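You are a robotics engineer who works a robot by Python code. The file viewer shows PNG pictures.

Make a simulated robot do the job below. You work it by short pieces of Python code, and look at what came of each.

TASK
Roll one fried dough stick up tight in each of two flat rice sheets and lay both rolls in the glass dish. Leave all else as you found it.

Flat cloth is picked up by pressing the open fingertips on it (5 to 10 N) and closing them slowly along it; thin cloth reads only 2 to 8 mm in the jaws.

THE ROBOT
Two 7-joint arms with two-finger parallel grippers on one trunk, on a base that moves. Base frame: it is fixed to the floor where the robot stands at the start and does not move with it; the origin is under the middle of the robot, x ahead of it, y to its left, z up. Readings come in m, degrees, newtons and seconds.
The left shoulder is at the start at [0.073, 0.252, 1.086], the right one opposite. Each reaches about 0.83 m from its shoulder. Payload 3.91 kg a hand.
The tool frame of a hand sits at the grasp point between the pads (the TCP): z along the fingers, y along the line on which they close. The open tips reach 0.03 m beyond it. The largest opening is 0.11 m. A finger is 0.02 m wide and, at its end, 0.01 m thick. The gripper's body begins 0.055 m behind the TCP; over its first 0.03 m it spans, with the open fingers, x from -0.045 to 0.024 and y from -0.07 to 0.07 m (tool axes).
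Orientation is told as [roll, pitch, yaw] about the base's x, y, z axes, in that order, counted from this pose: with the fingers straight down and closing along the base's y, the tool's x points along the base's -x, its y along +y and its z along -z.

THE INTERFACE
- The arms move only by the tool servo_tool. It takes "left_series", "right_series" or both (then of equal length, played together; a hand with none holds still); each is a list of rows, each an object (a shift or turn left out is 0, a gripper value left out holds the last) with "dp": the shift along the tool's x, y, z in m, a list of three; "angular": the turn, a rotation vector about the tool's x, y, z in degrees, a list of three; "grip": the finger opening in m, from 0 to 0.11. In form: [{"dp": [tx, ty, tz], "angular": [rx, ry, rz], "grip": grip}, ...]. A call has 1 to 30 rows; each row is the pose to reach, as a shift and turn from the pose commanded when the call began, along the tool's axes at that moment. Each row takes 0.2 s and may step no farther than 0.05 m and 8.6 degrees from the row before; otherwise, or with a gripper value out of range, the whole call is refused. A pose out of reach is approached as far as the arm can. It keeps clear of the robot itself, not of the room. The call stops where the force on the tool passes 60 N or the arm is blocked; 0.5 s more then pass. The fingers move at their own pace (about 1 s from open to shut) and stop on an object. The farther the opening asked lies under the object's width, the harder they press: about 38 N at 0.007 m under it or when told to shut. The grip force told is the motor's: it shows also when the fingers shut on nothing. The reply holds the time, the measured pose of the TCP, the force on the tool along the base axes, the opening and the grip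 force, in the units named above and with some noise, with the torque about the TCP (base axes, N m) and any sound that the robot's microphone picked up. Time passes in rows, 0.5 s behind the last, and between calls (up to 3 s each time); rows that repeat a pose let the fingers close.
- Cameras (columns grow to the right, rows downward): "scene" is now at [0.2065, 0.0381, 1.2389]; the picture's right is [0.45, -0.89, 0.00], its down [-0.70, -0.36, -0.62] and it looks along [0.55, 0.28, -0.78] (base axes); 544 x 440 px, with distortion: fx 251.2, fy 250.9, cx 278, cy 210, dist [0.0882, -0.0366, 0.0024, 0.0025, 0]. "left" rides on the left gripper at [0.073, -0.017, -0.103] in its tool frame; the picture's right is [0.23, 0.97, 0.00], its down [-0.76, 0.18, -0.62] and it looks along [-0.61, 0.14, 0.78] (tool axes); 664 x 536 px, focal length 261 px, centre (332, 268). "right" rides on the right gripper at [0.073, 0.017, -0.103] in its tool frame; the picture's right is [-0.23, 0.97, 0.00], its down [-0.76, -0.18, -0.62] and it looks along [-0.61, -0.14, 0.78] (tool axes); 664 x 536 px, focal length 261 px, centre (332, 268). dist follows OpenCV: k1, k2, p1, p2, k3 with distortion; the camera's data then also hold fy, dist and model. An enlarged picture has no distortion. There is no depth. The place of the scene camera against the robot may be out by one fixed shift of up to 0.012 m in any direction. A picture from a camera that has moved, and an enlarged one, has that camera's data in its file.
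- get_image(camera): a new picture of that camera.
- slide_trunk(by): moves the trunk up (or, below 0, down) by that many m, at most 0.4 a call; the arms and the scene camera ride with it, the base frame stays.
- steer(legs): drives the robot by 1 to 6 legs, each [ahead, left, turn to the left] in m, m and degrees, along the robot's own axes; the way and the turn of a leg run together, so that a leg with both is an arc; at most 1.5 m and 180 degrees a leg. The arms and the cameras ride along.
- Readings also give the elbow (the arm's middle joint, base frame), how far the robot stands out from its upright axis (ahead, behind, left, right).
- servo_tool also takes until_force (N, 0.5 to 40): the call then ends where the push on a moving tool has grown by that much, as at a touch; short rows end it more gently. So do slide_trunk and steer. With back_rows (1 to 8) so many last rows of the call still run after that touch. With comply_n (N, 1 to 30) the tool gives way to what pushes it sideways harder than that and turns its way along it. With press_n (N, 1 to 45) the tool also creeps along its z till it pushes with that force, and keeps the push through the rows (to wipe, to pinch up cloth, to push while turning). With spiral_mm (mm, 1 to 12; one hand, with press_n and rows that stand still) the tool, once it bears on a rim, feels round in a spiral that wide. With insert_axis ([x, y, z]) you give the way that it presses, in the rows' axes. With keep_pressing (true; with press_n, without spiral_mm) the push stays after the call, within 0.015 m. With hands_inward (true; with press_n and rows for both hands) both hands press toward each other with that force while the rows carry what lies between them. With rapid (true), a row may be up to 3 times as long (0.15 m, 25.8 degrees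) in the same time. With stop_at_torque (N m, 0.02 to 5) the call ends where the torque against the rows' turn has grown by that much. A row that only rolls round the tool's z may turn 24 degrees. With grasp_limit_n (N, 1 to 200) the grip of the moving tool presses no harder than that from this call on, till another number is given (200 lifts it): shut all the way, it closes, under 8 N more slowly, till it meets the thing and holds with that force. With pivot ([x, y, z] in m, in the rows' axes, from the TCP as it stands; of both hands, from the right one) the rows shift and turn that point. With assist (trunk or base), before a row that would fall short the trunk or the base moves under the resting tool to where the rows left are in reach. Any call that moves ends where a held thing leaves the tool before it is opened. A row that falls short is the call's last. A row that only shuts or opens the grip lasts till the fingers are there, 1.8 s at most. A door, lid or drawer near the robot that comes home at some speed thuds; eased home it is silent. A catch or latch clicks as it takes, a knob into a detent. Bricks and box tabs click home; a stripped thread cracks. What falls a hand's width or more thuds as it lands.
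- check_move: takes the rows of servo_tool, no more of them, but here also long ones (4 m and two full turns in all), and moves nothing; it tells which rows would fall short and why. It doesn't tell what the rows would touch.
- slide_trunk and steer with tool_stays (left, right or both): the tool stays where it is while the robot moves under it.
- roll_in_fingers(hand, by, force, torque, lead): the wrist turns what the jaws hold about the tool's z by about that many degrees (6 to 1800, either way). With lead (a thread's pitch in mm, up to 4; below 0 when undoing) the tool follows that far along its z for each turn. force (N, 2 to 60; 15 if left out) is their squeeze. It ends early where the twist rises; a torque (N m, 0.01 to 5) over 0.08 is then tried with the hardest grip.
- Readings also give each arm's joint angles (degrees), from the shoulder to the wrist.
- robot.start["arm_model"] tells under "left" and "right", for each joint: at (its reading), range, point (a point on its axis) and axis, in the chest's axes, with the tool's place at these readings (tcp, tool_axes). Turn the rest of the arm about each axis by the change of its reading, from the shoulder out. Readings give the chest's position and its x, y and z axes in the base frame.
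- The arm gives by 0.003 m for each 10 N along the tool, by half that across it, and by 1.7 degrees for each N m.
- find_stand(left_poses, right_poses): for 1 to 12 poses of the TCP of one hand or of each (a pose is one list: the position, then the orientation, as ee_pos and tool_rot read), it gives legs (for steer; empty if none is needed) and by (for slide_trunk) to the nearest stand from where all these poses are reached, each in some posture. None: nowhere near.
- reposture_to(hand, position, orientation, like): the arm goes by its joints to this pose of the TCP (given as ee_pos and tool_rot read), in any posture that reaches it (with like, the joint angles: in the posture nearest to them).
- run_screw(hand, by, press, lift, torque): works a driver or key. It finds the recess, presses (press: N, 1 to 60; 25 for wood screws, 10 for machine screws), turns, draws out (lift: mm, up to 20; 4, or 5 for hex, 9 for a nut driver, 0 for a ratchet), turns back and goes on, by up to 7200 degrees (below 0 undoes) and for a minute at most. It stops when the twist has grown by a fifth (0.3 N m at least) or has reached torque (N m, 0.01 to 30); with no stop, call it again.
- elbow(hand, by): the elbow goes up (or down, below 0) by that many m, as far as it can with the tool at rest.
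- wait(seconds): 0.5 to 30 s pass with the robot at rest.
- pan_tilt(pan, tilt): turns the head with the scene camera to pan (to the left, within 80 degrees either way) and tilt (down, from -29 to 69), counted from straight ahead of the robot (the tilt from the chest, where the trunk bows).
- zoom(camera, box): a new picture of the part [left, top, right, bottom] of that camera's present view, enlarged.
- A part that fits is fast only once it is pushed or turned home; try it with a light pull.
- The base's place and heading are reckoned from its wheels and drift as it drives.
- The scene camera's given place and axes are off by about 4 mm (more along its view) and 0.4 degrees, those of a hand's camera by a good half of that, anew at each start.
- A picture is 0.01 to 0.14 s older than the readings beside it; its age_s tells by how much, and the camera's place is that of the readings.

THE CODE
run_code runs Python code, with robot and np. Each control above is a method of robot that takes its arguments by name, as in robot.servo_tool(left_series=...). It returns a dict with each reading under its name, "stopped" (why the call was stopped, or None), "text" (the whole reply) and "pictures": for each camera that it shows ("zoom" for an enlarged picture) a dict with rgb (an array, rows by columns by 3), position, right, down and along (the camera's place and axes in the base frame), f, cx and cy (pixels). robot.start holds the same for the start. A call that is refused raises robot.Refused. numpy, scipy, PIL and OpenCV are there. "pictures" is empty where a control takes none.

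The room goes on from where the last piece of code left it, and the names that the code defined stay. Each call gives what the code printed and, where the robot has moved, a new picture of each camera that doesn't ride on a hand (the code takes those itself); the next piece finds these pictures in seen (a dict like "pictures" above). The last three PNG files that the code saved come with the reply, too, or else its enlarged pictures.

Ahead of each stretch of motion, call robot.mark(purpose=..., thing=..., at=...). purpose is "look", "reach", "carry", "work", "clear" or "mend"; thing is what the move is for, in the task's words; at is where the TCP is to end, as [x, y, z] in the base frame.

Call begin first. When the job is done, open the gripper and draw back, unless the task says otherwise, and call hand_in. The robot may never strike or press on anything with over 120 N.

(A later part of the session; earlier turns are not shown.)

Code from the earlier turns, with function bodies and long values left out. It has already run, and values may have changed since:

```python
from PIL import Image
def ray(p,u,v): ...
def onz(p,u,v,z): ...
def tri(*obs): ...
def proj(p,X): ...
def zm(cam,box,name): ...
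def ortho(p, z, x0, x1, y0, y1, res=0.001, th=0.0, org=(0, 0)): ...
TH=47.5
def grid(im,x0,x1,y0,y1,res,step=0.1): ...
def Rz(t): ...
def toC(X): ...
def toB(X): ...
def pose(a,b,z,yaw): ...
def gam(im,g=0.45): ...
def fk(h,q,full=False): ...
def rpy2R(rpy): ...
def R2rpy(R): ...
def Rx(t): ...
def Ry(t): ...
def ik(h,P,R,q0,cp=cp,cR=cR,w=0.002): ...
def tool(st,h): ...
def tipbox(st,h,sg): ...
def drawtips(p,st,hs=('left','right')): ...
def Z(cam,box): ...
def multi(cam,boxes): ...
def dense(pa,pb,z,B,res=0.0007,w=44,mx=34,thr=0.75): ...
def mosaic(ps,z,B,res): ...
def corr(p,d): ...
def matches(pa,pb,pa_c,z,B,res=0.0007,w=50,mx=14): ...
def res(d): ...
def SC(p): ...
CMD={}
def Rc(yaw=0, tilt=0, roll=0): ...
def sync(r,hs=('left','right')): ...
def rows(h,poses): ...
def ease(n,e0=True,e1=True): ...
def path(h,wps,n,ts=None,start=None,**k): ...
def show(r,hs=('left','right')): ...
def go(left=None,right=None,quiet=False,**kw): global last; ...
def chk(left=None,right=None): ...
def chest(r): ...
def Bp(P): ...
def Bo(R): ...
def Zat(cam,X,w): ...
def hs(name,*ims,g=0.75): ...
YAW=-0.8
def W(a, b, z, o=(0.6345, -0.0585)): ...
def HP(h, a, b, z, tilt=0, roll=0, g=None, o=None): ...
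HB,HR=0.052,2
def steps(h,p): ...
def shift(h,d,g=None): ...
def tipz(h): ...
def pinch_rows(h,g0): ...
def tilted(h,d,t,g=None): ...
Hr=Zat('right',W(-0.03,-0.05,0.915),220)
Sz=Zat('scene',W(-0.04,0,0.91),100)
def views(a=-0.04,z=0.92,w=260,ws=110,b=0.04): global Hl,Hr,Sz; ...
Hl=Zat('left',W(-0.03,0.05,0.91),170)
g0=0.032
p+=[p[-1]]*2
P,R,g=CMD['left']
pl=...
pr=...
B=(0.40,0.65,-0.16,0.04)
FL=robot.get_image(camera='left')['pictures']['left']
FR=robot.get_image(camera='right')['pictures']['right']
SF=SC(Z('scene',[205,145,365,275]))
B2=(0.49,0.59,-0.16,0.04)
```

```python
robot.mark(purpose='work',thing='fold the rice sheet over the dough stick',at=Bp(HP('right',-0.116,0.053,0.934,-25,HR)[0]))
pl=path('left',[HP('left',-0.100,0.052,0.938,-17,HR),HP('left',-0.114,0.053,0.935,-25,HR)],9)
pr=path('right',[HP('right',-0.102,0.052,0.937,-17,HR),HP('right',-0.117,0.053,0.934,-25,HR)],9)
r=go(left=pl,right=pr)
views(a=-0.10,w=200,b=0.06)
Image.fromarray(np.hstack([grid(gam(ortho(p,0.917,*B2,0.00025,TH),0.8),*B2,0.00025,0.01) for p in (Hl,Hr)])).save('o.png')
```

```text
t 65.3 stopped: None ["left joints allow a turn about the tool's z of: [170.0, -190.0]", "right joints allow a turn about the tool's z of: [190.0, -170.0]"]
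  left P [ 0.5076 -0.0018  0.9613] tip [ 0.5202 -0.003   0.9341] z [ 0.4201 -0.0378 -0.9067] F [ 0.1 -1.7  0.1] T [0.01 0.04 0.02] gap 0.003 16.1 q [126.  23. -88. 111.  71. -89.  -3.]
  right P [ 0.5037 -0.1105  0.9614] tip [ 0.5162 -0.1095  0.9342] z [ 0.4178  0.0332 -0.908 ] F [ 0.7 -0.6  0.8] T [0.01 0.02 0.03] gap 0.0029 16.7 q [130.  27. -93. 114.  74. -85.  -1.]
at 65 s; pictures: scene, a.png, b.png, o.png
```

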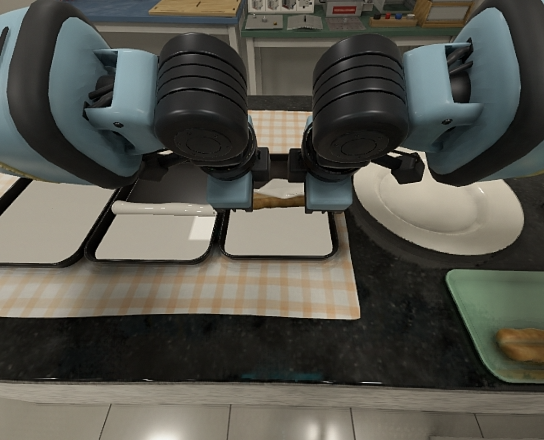

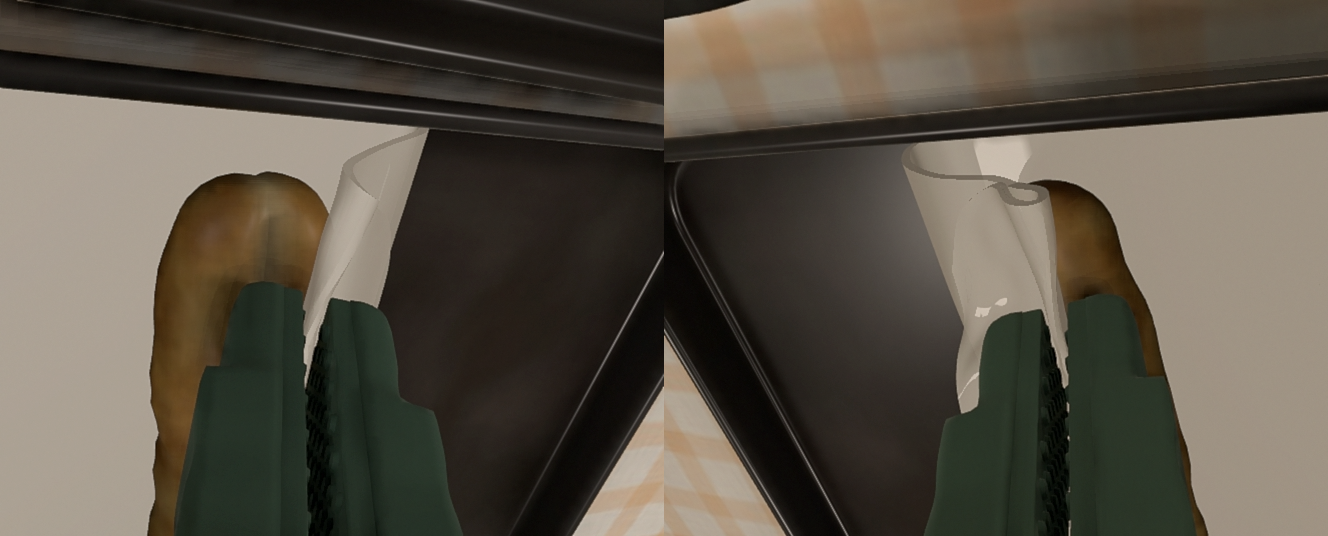

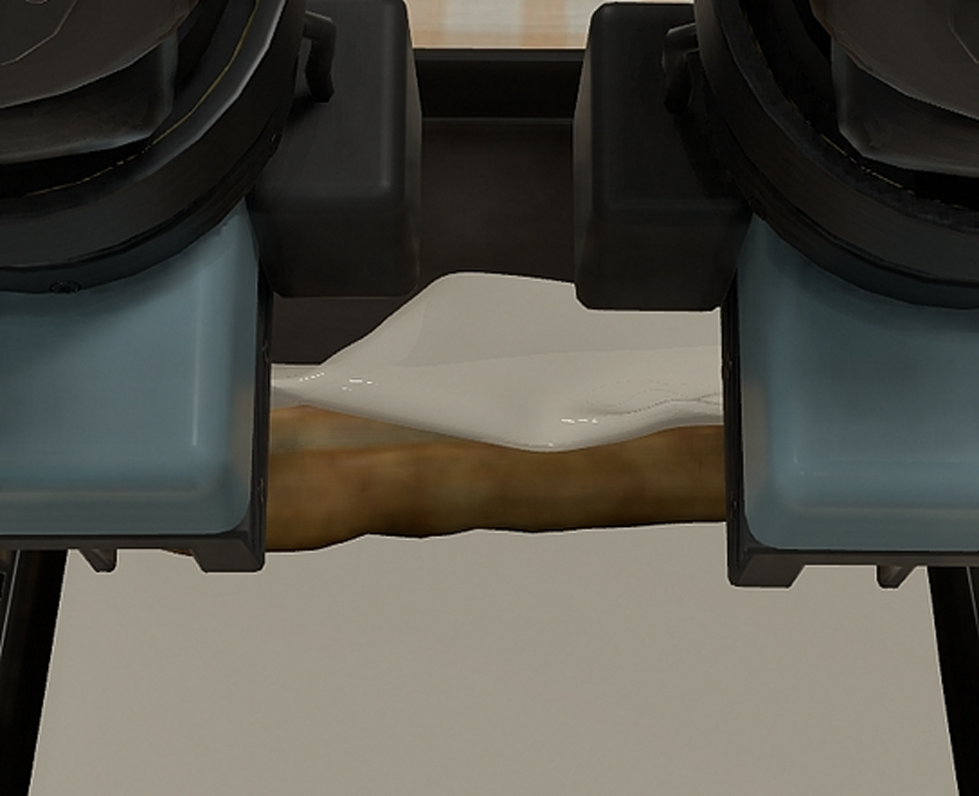

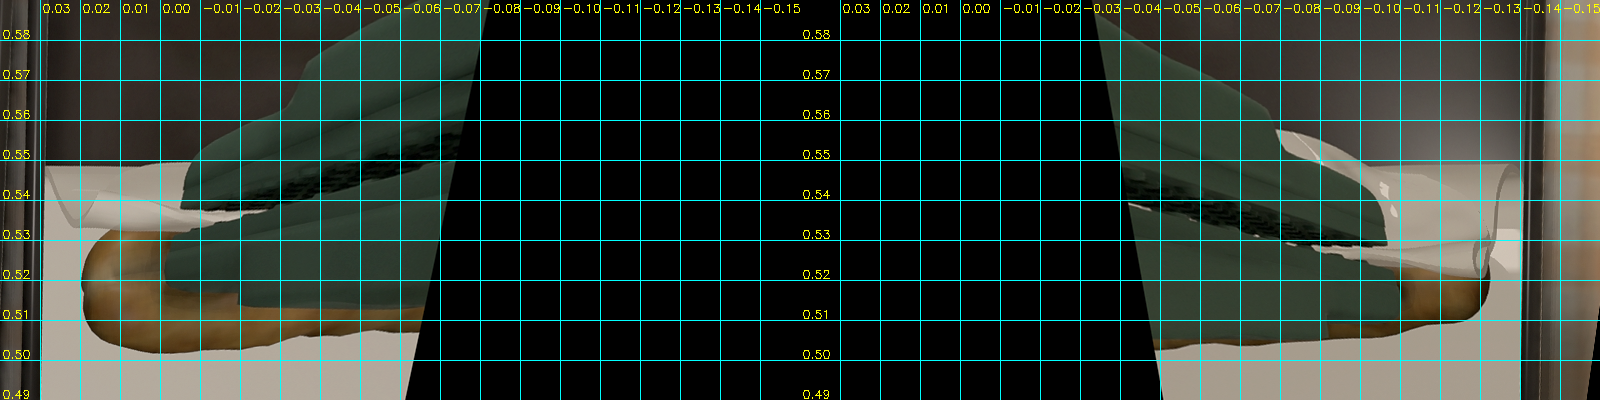

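```python
robot.mark(purpose='work',thing='fold the rice sheet over the dough stick',at=Bp(HP('right',-0.122,0.053,0.938,0,HR)[0]))
pl=path('left',[HP('left',-0.114,0.053,0.940,-20,HR),HP('left',-0.120,0.053,0.940,-9,HR),HP('left',-0.126,0.053,0.9385,0,HR)],9)
pr=path('right',[HP('right',-0.117,0.053,0.939,-20,HR),HP('right',-0.119,0.053,0.939,-9,HR),HP('right',-0.122,0.053,0.9375,0,HR)],9)
r=go(left=pl,right=pr)
views(a=-0.11,w=200,b=0.06)
def orth2(z=0.917,a0=0.47,a1=0.57,b0=-0.16,b1=0.04,ps=None):
    B2=(a0,a1,b0,b1)
    Image.fromarray(np.hstack([grid(gam(ortho(p,z,*B2,0.0003,TH),0.9),*B2,0.0003,0.01) for p in (ps or (Hl,Hr,Sz))])).save('o.png')
orth2()
```

```text
t 67.5 stopped: None ["left joints allow a turn about the tool's z of: [150.0, -190.0]", "right joints allow a turn about the tool's z of: [190.0, -150.0]"]
  left P [ 0.5087 -0.0027  0.9679] tip [ 0.5087 -0.0036  0.9379] z [ 0.0012 -0.0297 -0.9996] F [ 0.8 -0.3  0.3] T [ 0.02 -0.04 -0.05] gap 0.003 15.8 q [124.  19. -84.  93.  94. -96. -17.]
  right P [ 0.511  -0.1092  0.968 ] tip [ 0.511  -0.1081  0.938 ] z [ 0.0003  0.0366 -0.9993] F [ 0.1 -0.1 -0.2] T [ 0.03 -0.03 -0.01] gap 0.0029 16.5 q [127.  23. -88.  95.  97. -92. -17.]
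at 68 s; pictures: scene, a.png, b.png
```

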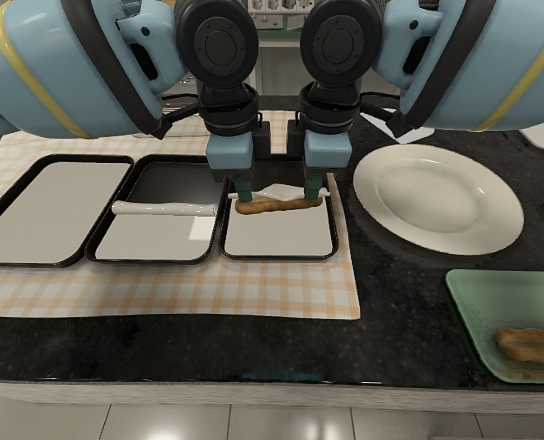

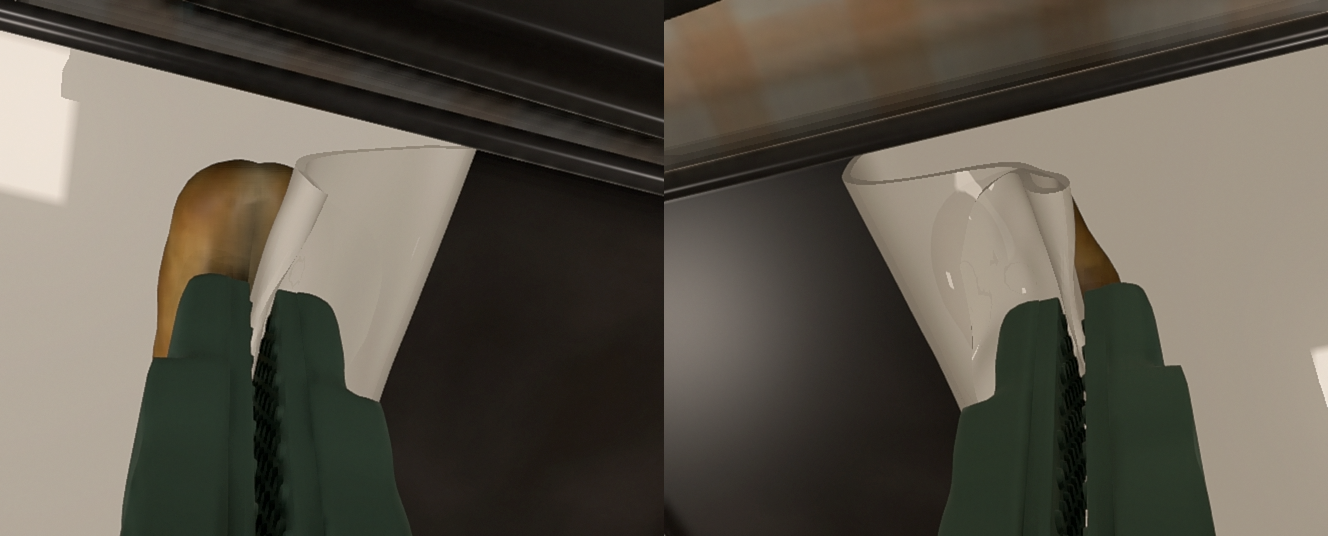

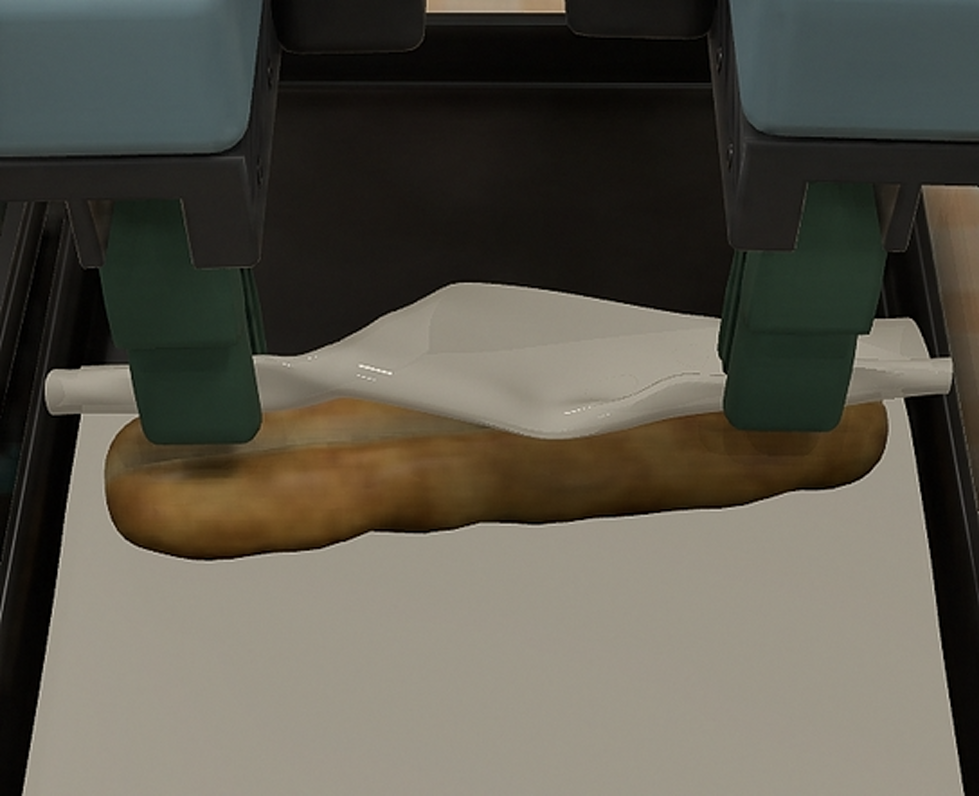

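```python
def orth2(z=0.918,a0=0.47,a1=0.57,b0=-0.16,b1=0.04,ps=None,res=0.0003):
    B2=(a0,a1,b0,b1)
    Image.fromarray(np.hstack([grid(gam(ortho(p,z,*B2,res,TH),0.9),*B2,res,0.01) for p in (ps or (Hl,Hr,Sz))])).save('ortho.png')
orth2()
print(toC(Hl['position']),toC(Hr['position']),toC(Sz['position']))
```

```text
[0.4939 0.0735 1.0691] [ 0.4928 -0.1866  1.0677] [ 0.2291 -0.0529  1.2381]
at 68 s; pictures: none, as the robot has not moved
```

View /workdir/runs/start0/ortho.png

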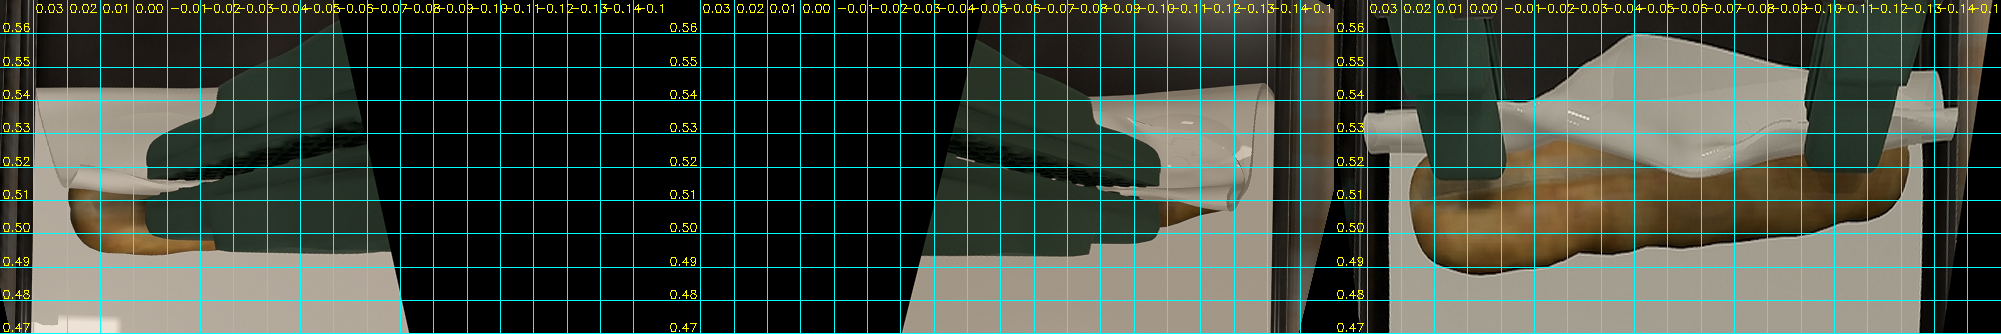

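```python
def orth2(z=0.918,a0=0.47,a1=0.57,b0=-0.16,b1=0.04,ps=None,res=0.00031):
    B2=(a0,a1,b0,b1)
    Image.fromarray(np.hstack([grid(gam(ortho(p,z,*B2,res,TH),0.9),*B2,res,0.01) for p in (ps or (Hl,Hr,Sz))])).save('o.png')
robot.mark(purpose='work',thing='lay the flap of the rice sheet over the dough stick',at=Bp(HP('right',-0.15,0.053,0.9375,0,HR)[0]))
pr=[HP('right',-0.122-(g-0.003)/2-d,0.053,0.9375,0,HR,g) for g,d in ((0.008,0.001),(0.016,0.003),(0.026,0.006),(0.036,0.009),(0.040,0.012))]
r=go(right=pr)
views(a=-0.115,w=220,b=0.06)
orth2()
```

```text
t 69.0 stopped: None ["right joints allow a turn about the tool's z of: [210.0, -160.0]"]
  right P [ 0.4796 -0.1088  0.9697] tip [ 0.4797 -0.1077  0.9397] z [ 0.0039  0.0349 -0.9994] F [-0.1 -0.5 -0.1] T [ 0.01 -0.03 -0.03] gap 0.0401 0.1 q [129.  25. -88. 102.  99. -92. -12.]
at 69 s; pictures: scene, a.png, b.png, o.png
```

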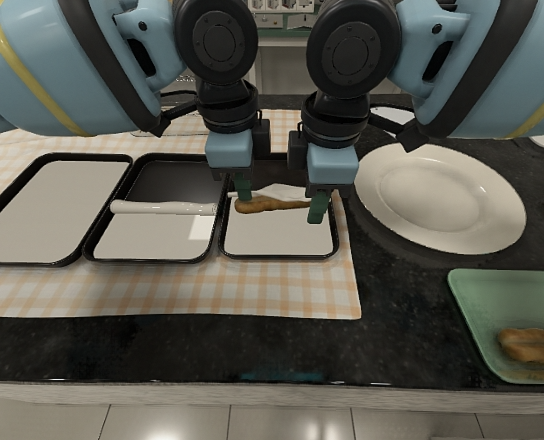

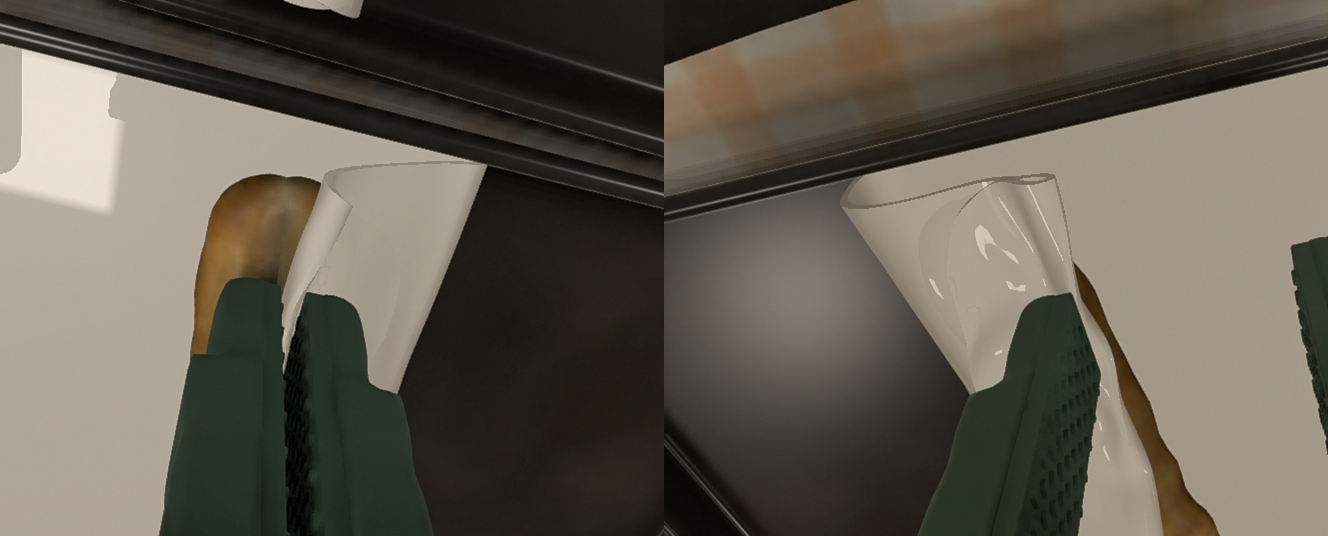

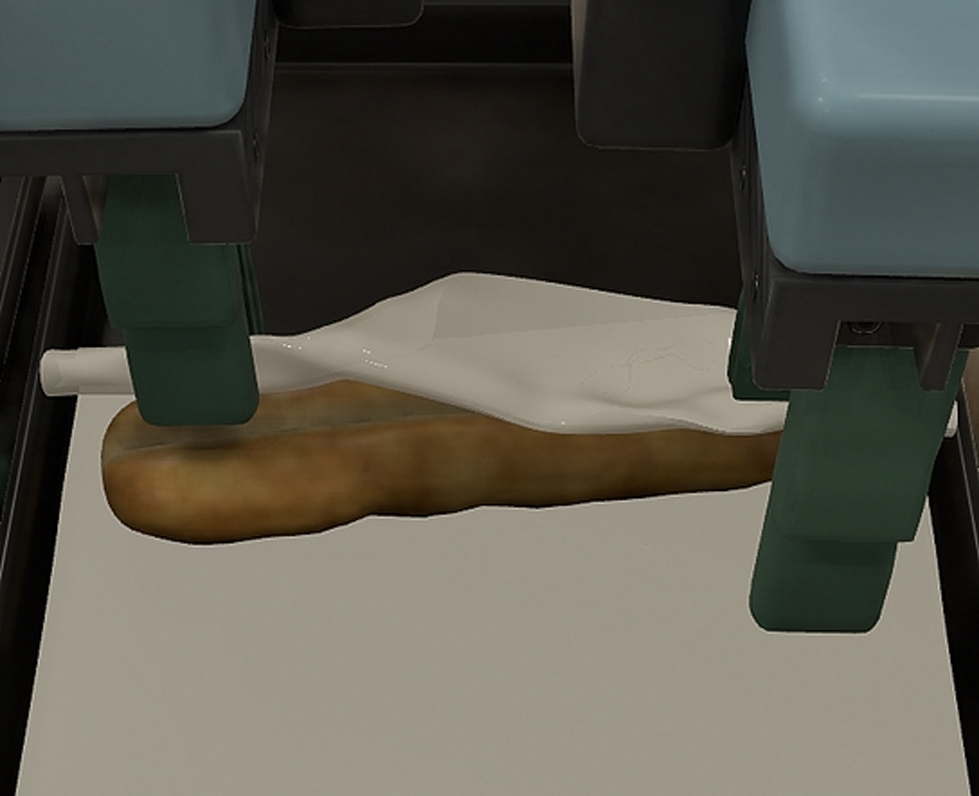

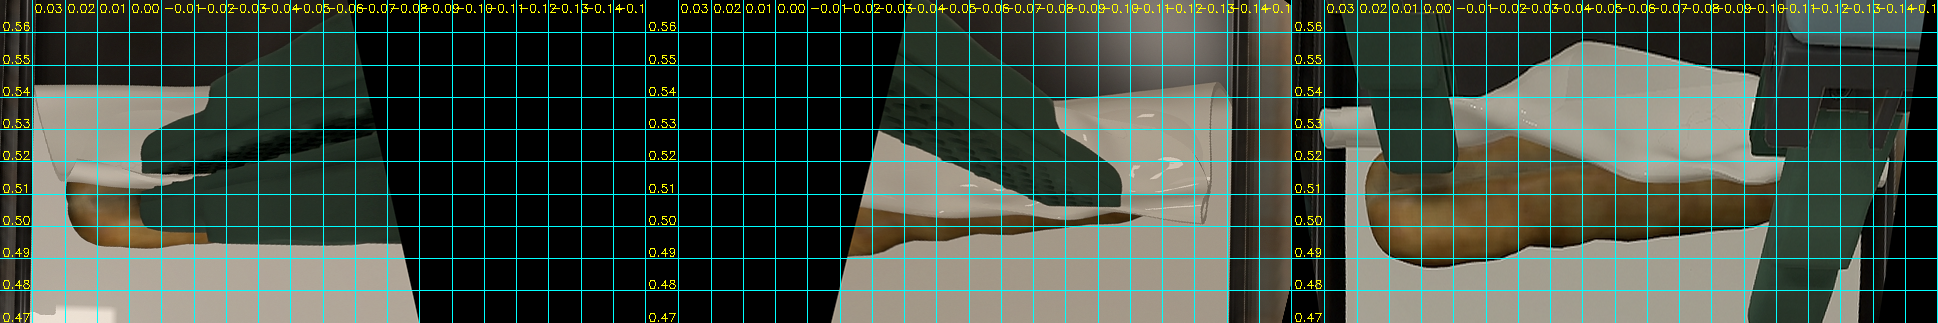

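```python
def HA(h,a,b,z,tilt=0,roll=HR,g=None,yaw=None):   # fingertips' middle in counter coordinates
    sg=1 if h=='left' else -1
    R=Rz(YAW if yaw is None else yaw)@Rc(-90*sg,tilt,-roll*sg)
    return (np.array([a,b,z])-0.03*R[:,2],R,g)
robot.mark(purpose='work',thing='tuck the hem of the rice sheet round the dough stick',at=Bp(HA('right',0.527,-0.108,0.910)[0]))
p=path('right',[HA('right',0.495,-0.108,0.944,g=0.044),HA('right',0.528,-0.108,0.944,g=0.05),HA('right',0.533,-0.108,0.936,g=0.05)],7)
p+=[HA('right',a+0.025,-0.108,z) for a,z in ((0.508,0.933),(0.507,0.930),(0.505,0.927),(0.5035,0.923),(0.5025,0.919),(0.502,0.915),(0.502,0.912),(0.502,0.9105))]
r=go(right=p)
views(a=-0.115,w=220,b=0.06)
orth2()
```

```text
t 72.2 stopped: None ["right joints allow a turn about the tool's z of: [190.0, -150.0]"]
  right P [ 0.5262 -0.1088  0.94  ] tip [ 0.5262 -0.1077  0.91  ] z [-0.0014  0.0367 -0.9993] F [ 1.2  0.5 -0.6] T [-0.01 -0.01 -0.02] gap 0.0503 0.3 q [125.  22. -90.  91.  95. -90. -20.]
at 72 s; pictures: scene, a.png, b.png, o.png
```

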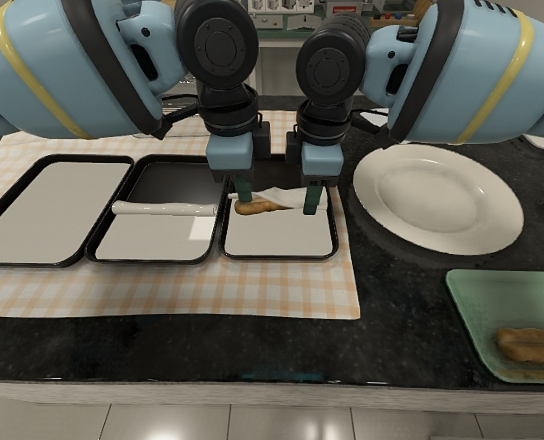

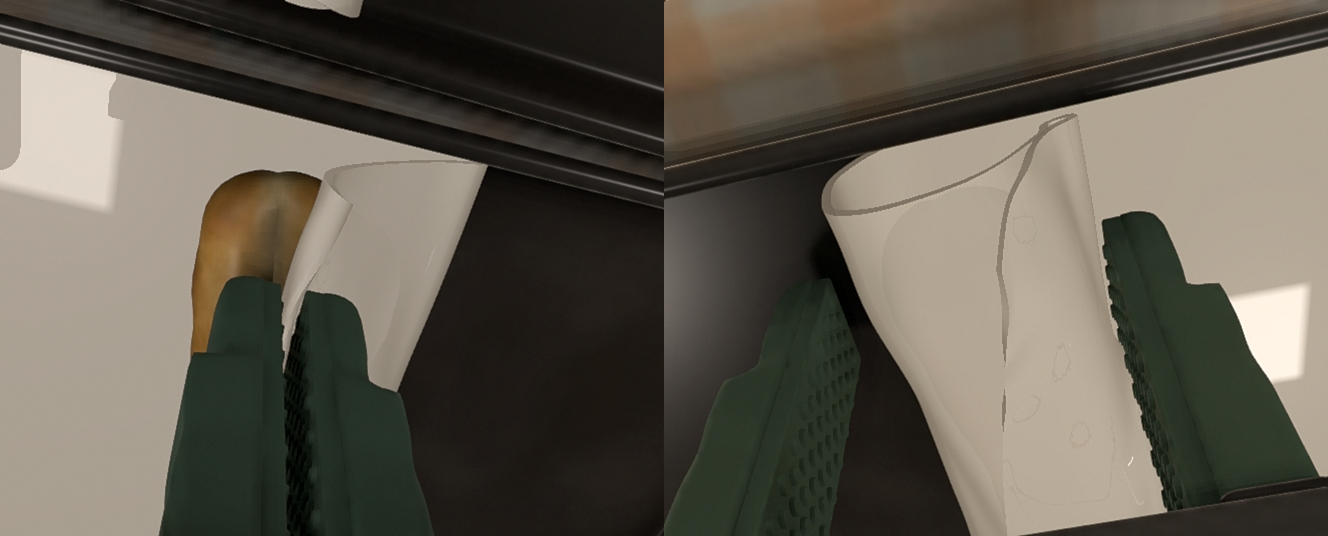

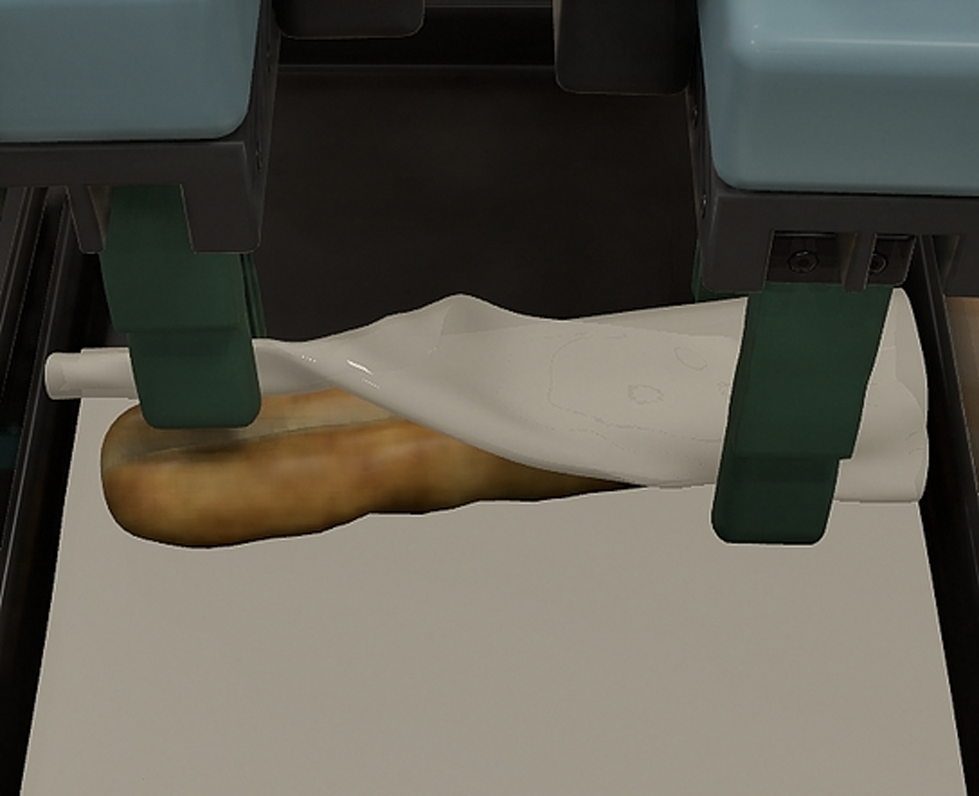

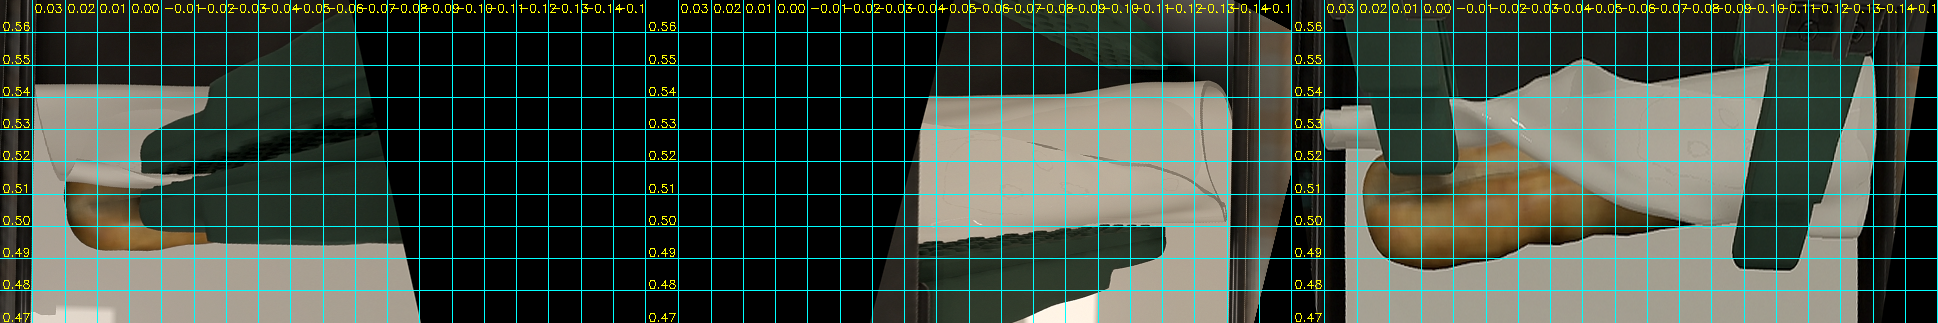

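```python
robot.mark(purpose='work',thing='square the dough stick in the rice sheet',at=Bp(HA('right',0.522,-0.108,0.910)[0]))
pr=[HA('right',a,-0.108,0.9105,g=g) for a,g in ((0.5255,0.046),(0.524,0.042),(0.5225,0.038),(0.522,0.034),(0.522,0.0),(0.522,0.0),(0.522,0.0),(0.522,0.0))]
r=go(right=pr,grasp_limit_n=5)
r=go(left=path('left',[HA('left',0.502,-0.005,0.936)],4))
views(a=-0.115,w=220,b=0.06)
orth2();show(r,['right'])
```

```text
t 74.2 stopped: None ["right joints allow a turn about the tool's z of: [190.0, -150.0]"]
  right P [ 0.5211 -0.1085  0.941 ] tip [ 0.5211 -0.1074  0.911 ] z [-0.0014  0.0367 -0.9993] F [-0.5 -0.8  0. ] T [0.03 0.03 0.02] gap 0.0397 5.7 q [125.  22. -90.  92.  95. -90. -19.]
t 75.5 stopped: None ["left joints allow a turn about the tool's z of: [150.0, -150.0]"]
  left P [ 0.5008 -0.0033  0.9656] tip [ 0.5009 -0.0043  0.9356] z [ 0.0012 -0.0314 -0.9995] F [ 0.3  0.1 -0.1] T [ 0.02 -0.04 -0.01] gap 0.003 15.6 q [124.  19. -84.  94.  94. -96. -15.]
t 75.5 stopped: None ["left joints allow a turn about the tool's z of: [150.0, -150.0]"]
  right P [ 0.5211 -0.1085  0.941 ] tip [ 0.5211 -0.1074  0.911 ] z [-0.0014  0.0367 -0.9993] F [-0.5  0.2  0.5] T [0.01 0.04 0.02] gap 0.0397 5.1 q [125.  22. -90.  92.  95. -90. -19.]
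at 75 s; pictures: scene, a.png, b.png, o.png
```

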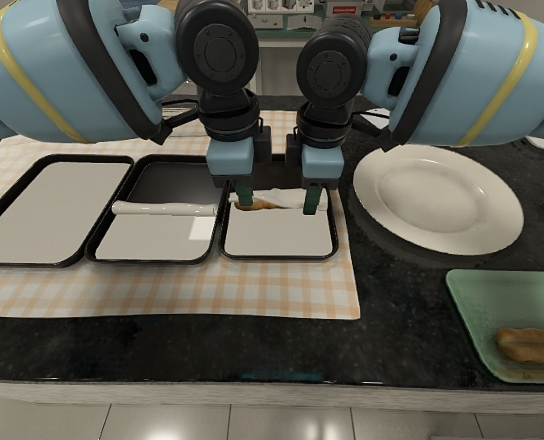

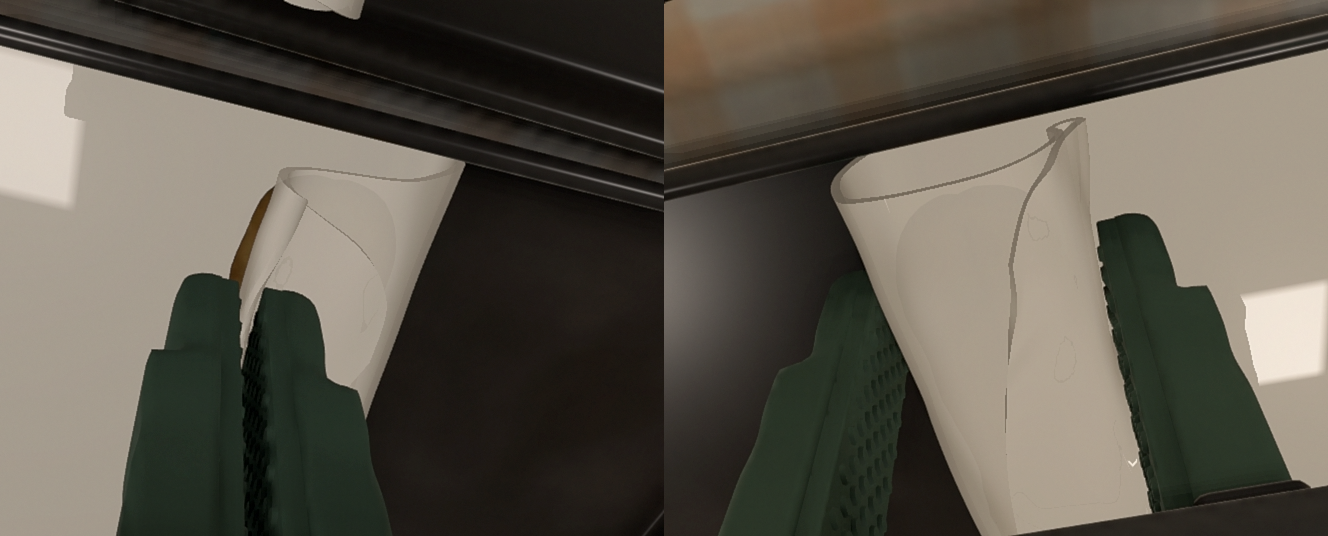

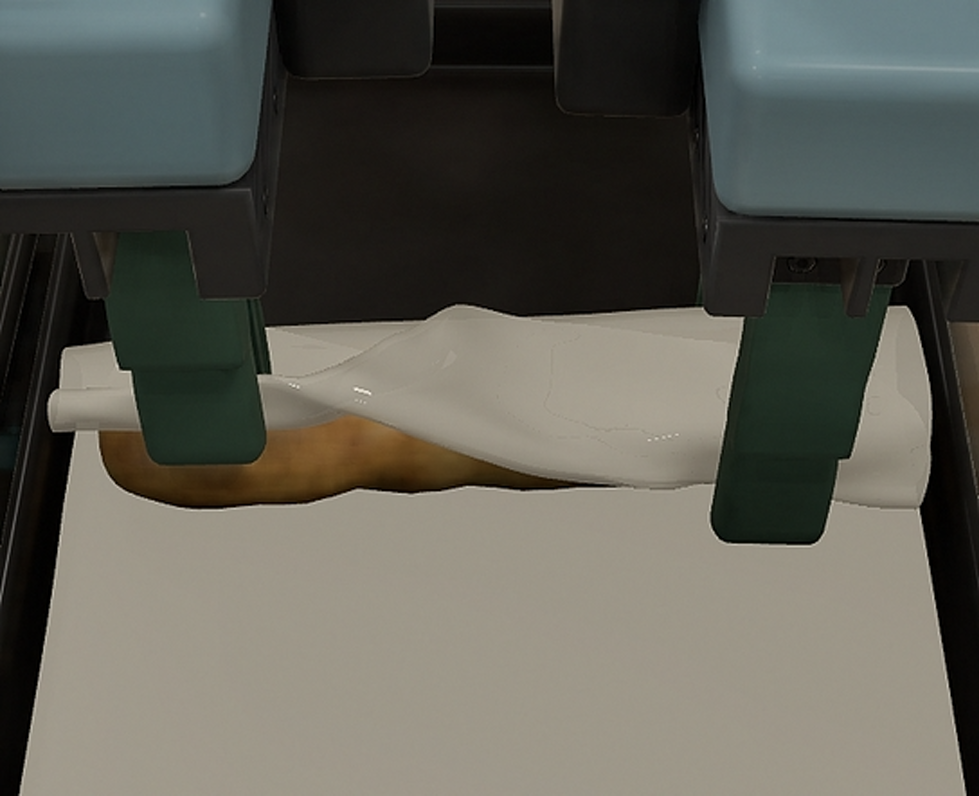

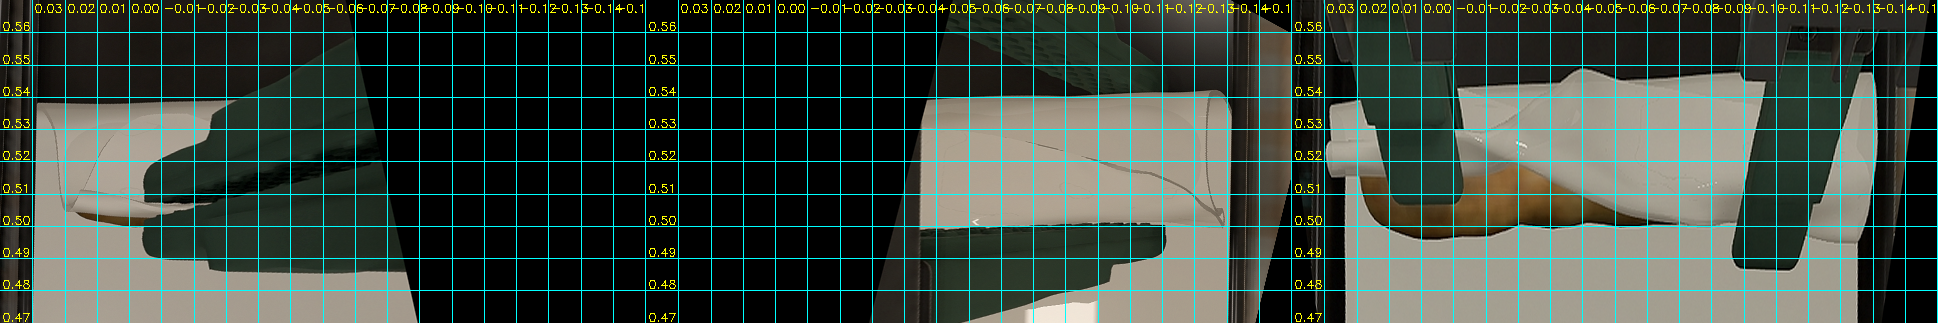

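```python
robot.mark(purpose='work',thing='tuck the hem of the rice sheet round the dough stick',at=Bp(HA('left',0.523,-0.006,0.910)[0]))
p=[HA('left',0.500,-0.005,0.934),HA('left',0.498,-0.005,0.933)]
p+=[HA('left',0.498-(g-0.003)/2-d,-0.005,z,g=g) for g,d,z in ((0.008,0.001,0.933),(0.018,0.003,0.933),(0.028,0.006,0.933),(0.034,0.008,0.934))]
p+=path('left',[HA('left',0.478,-0.005,0.944,g=0.04),HA('left',0.522,-0.006,0.945,g=0.05),HA('left',0.527,-0.006,0.937,g=0.05)],8,start=p[-1])
r=go(left=p)
views(a=-0.115,w=220,b=0.06)
orth2()
```

```text
t 78.5 stopped: None ["left joints allow a turn about the tool's z of: [150.0, -130.0]"]
  left P [ 0.5265 -0.0057  0.9648] tip [ 0.5266 -0.0067  0.9348] z [ 0.0029 -0.0315 -0.9995] F [-0.3  0.5 -0.4] T [ 0.02 -0.02  0.02] gap 0.0504 0.0 q [124.  18. -84.  88.  94. -95. -20.]
at 79 s; pictures: scene, a.png, b.png, o.png
```

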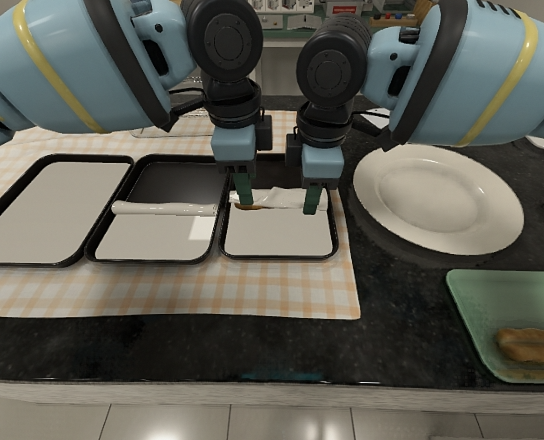

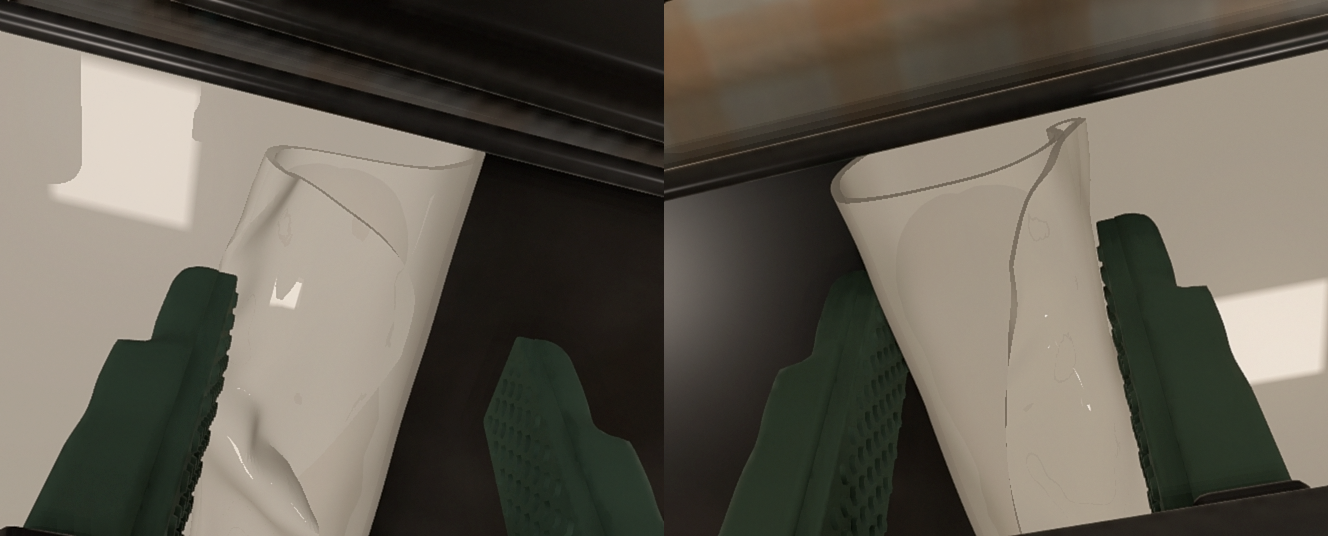

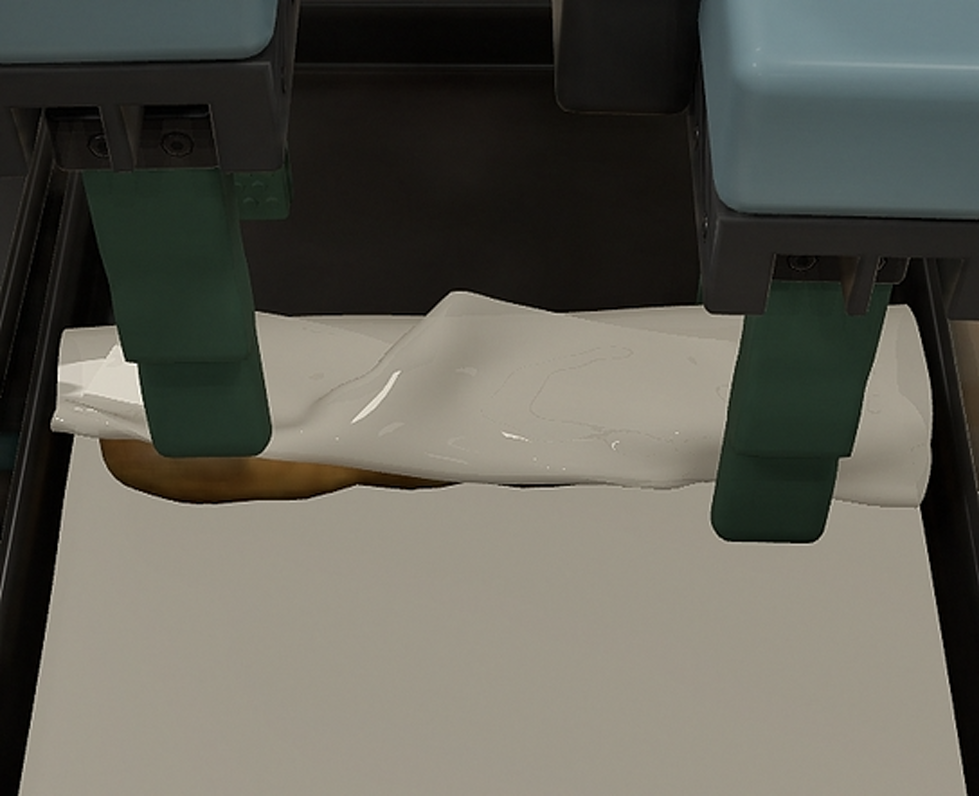

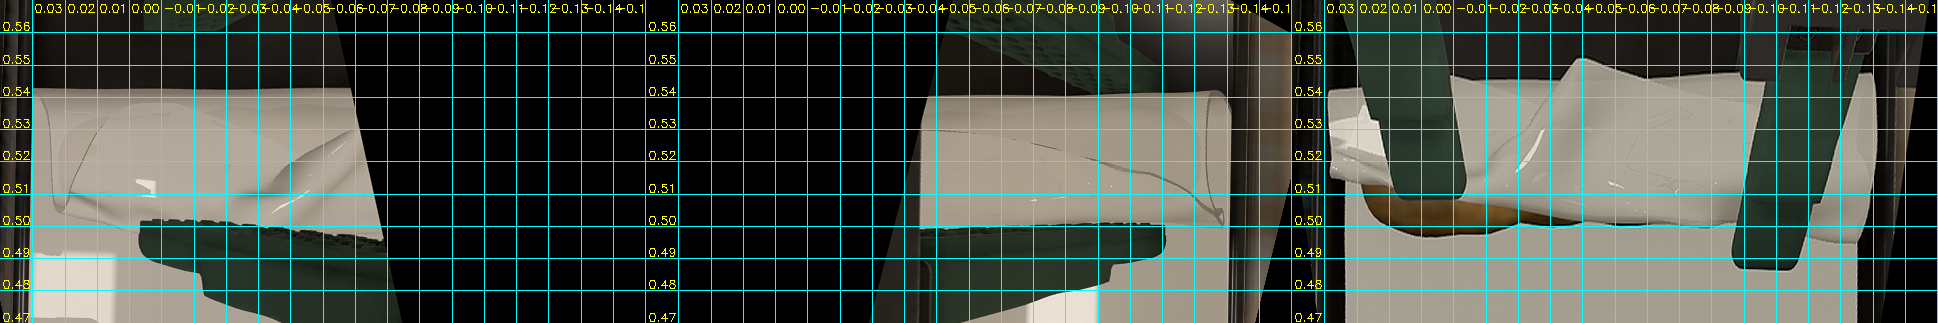

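```python
p=[HA('left',a+0.025,-0.006,z) for a,z in ((0.505,0.937),(0.508,0.934),(0.508,0.931),(0.506,0.9285),(0.5035,0.9255),(0.5015,0.922),(0.5005,0.918),(0.5005,0.914),(0.5005,0.9115),(0.5005,0.9105))]
r=go(left=p)
views(a=-0.115,w=220,b=0.06)
orth2()
```

```text
t 80.7 stopped: None ["left joints allow a turn about the tool's z of: [150.0, -150.0]"]
  left P [ 0.5254 -0.0067  0.9395] tip [ 0.5255 -0.0076  0.9095] z [ 0.0013 -0.0314 -0.9995] F [-0.5 -0.3  0.6] T [-0.02  0.01  0.02] gap 0.0503 0.3 q [122.  18. -85.  89.  92. -94. -20.]
at 81 s; pictures: scene, a.png, b.png, o.png
```

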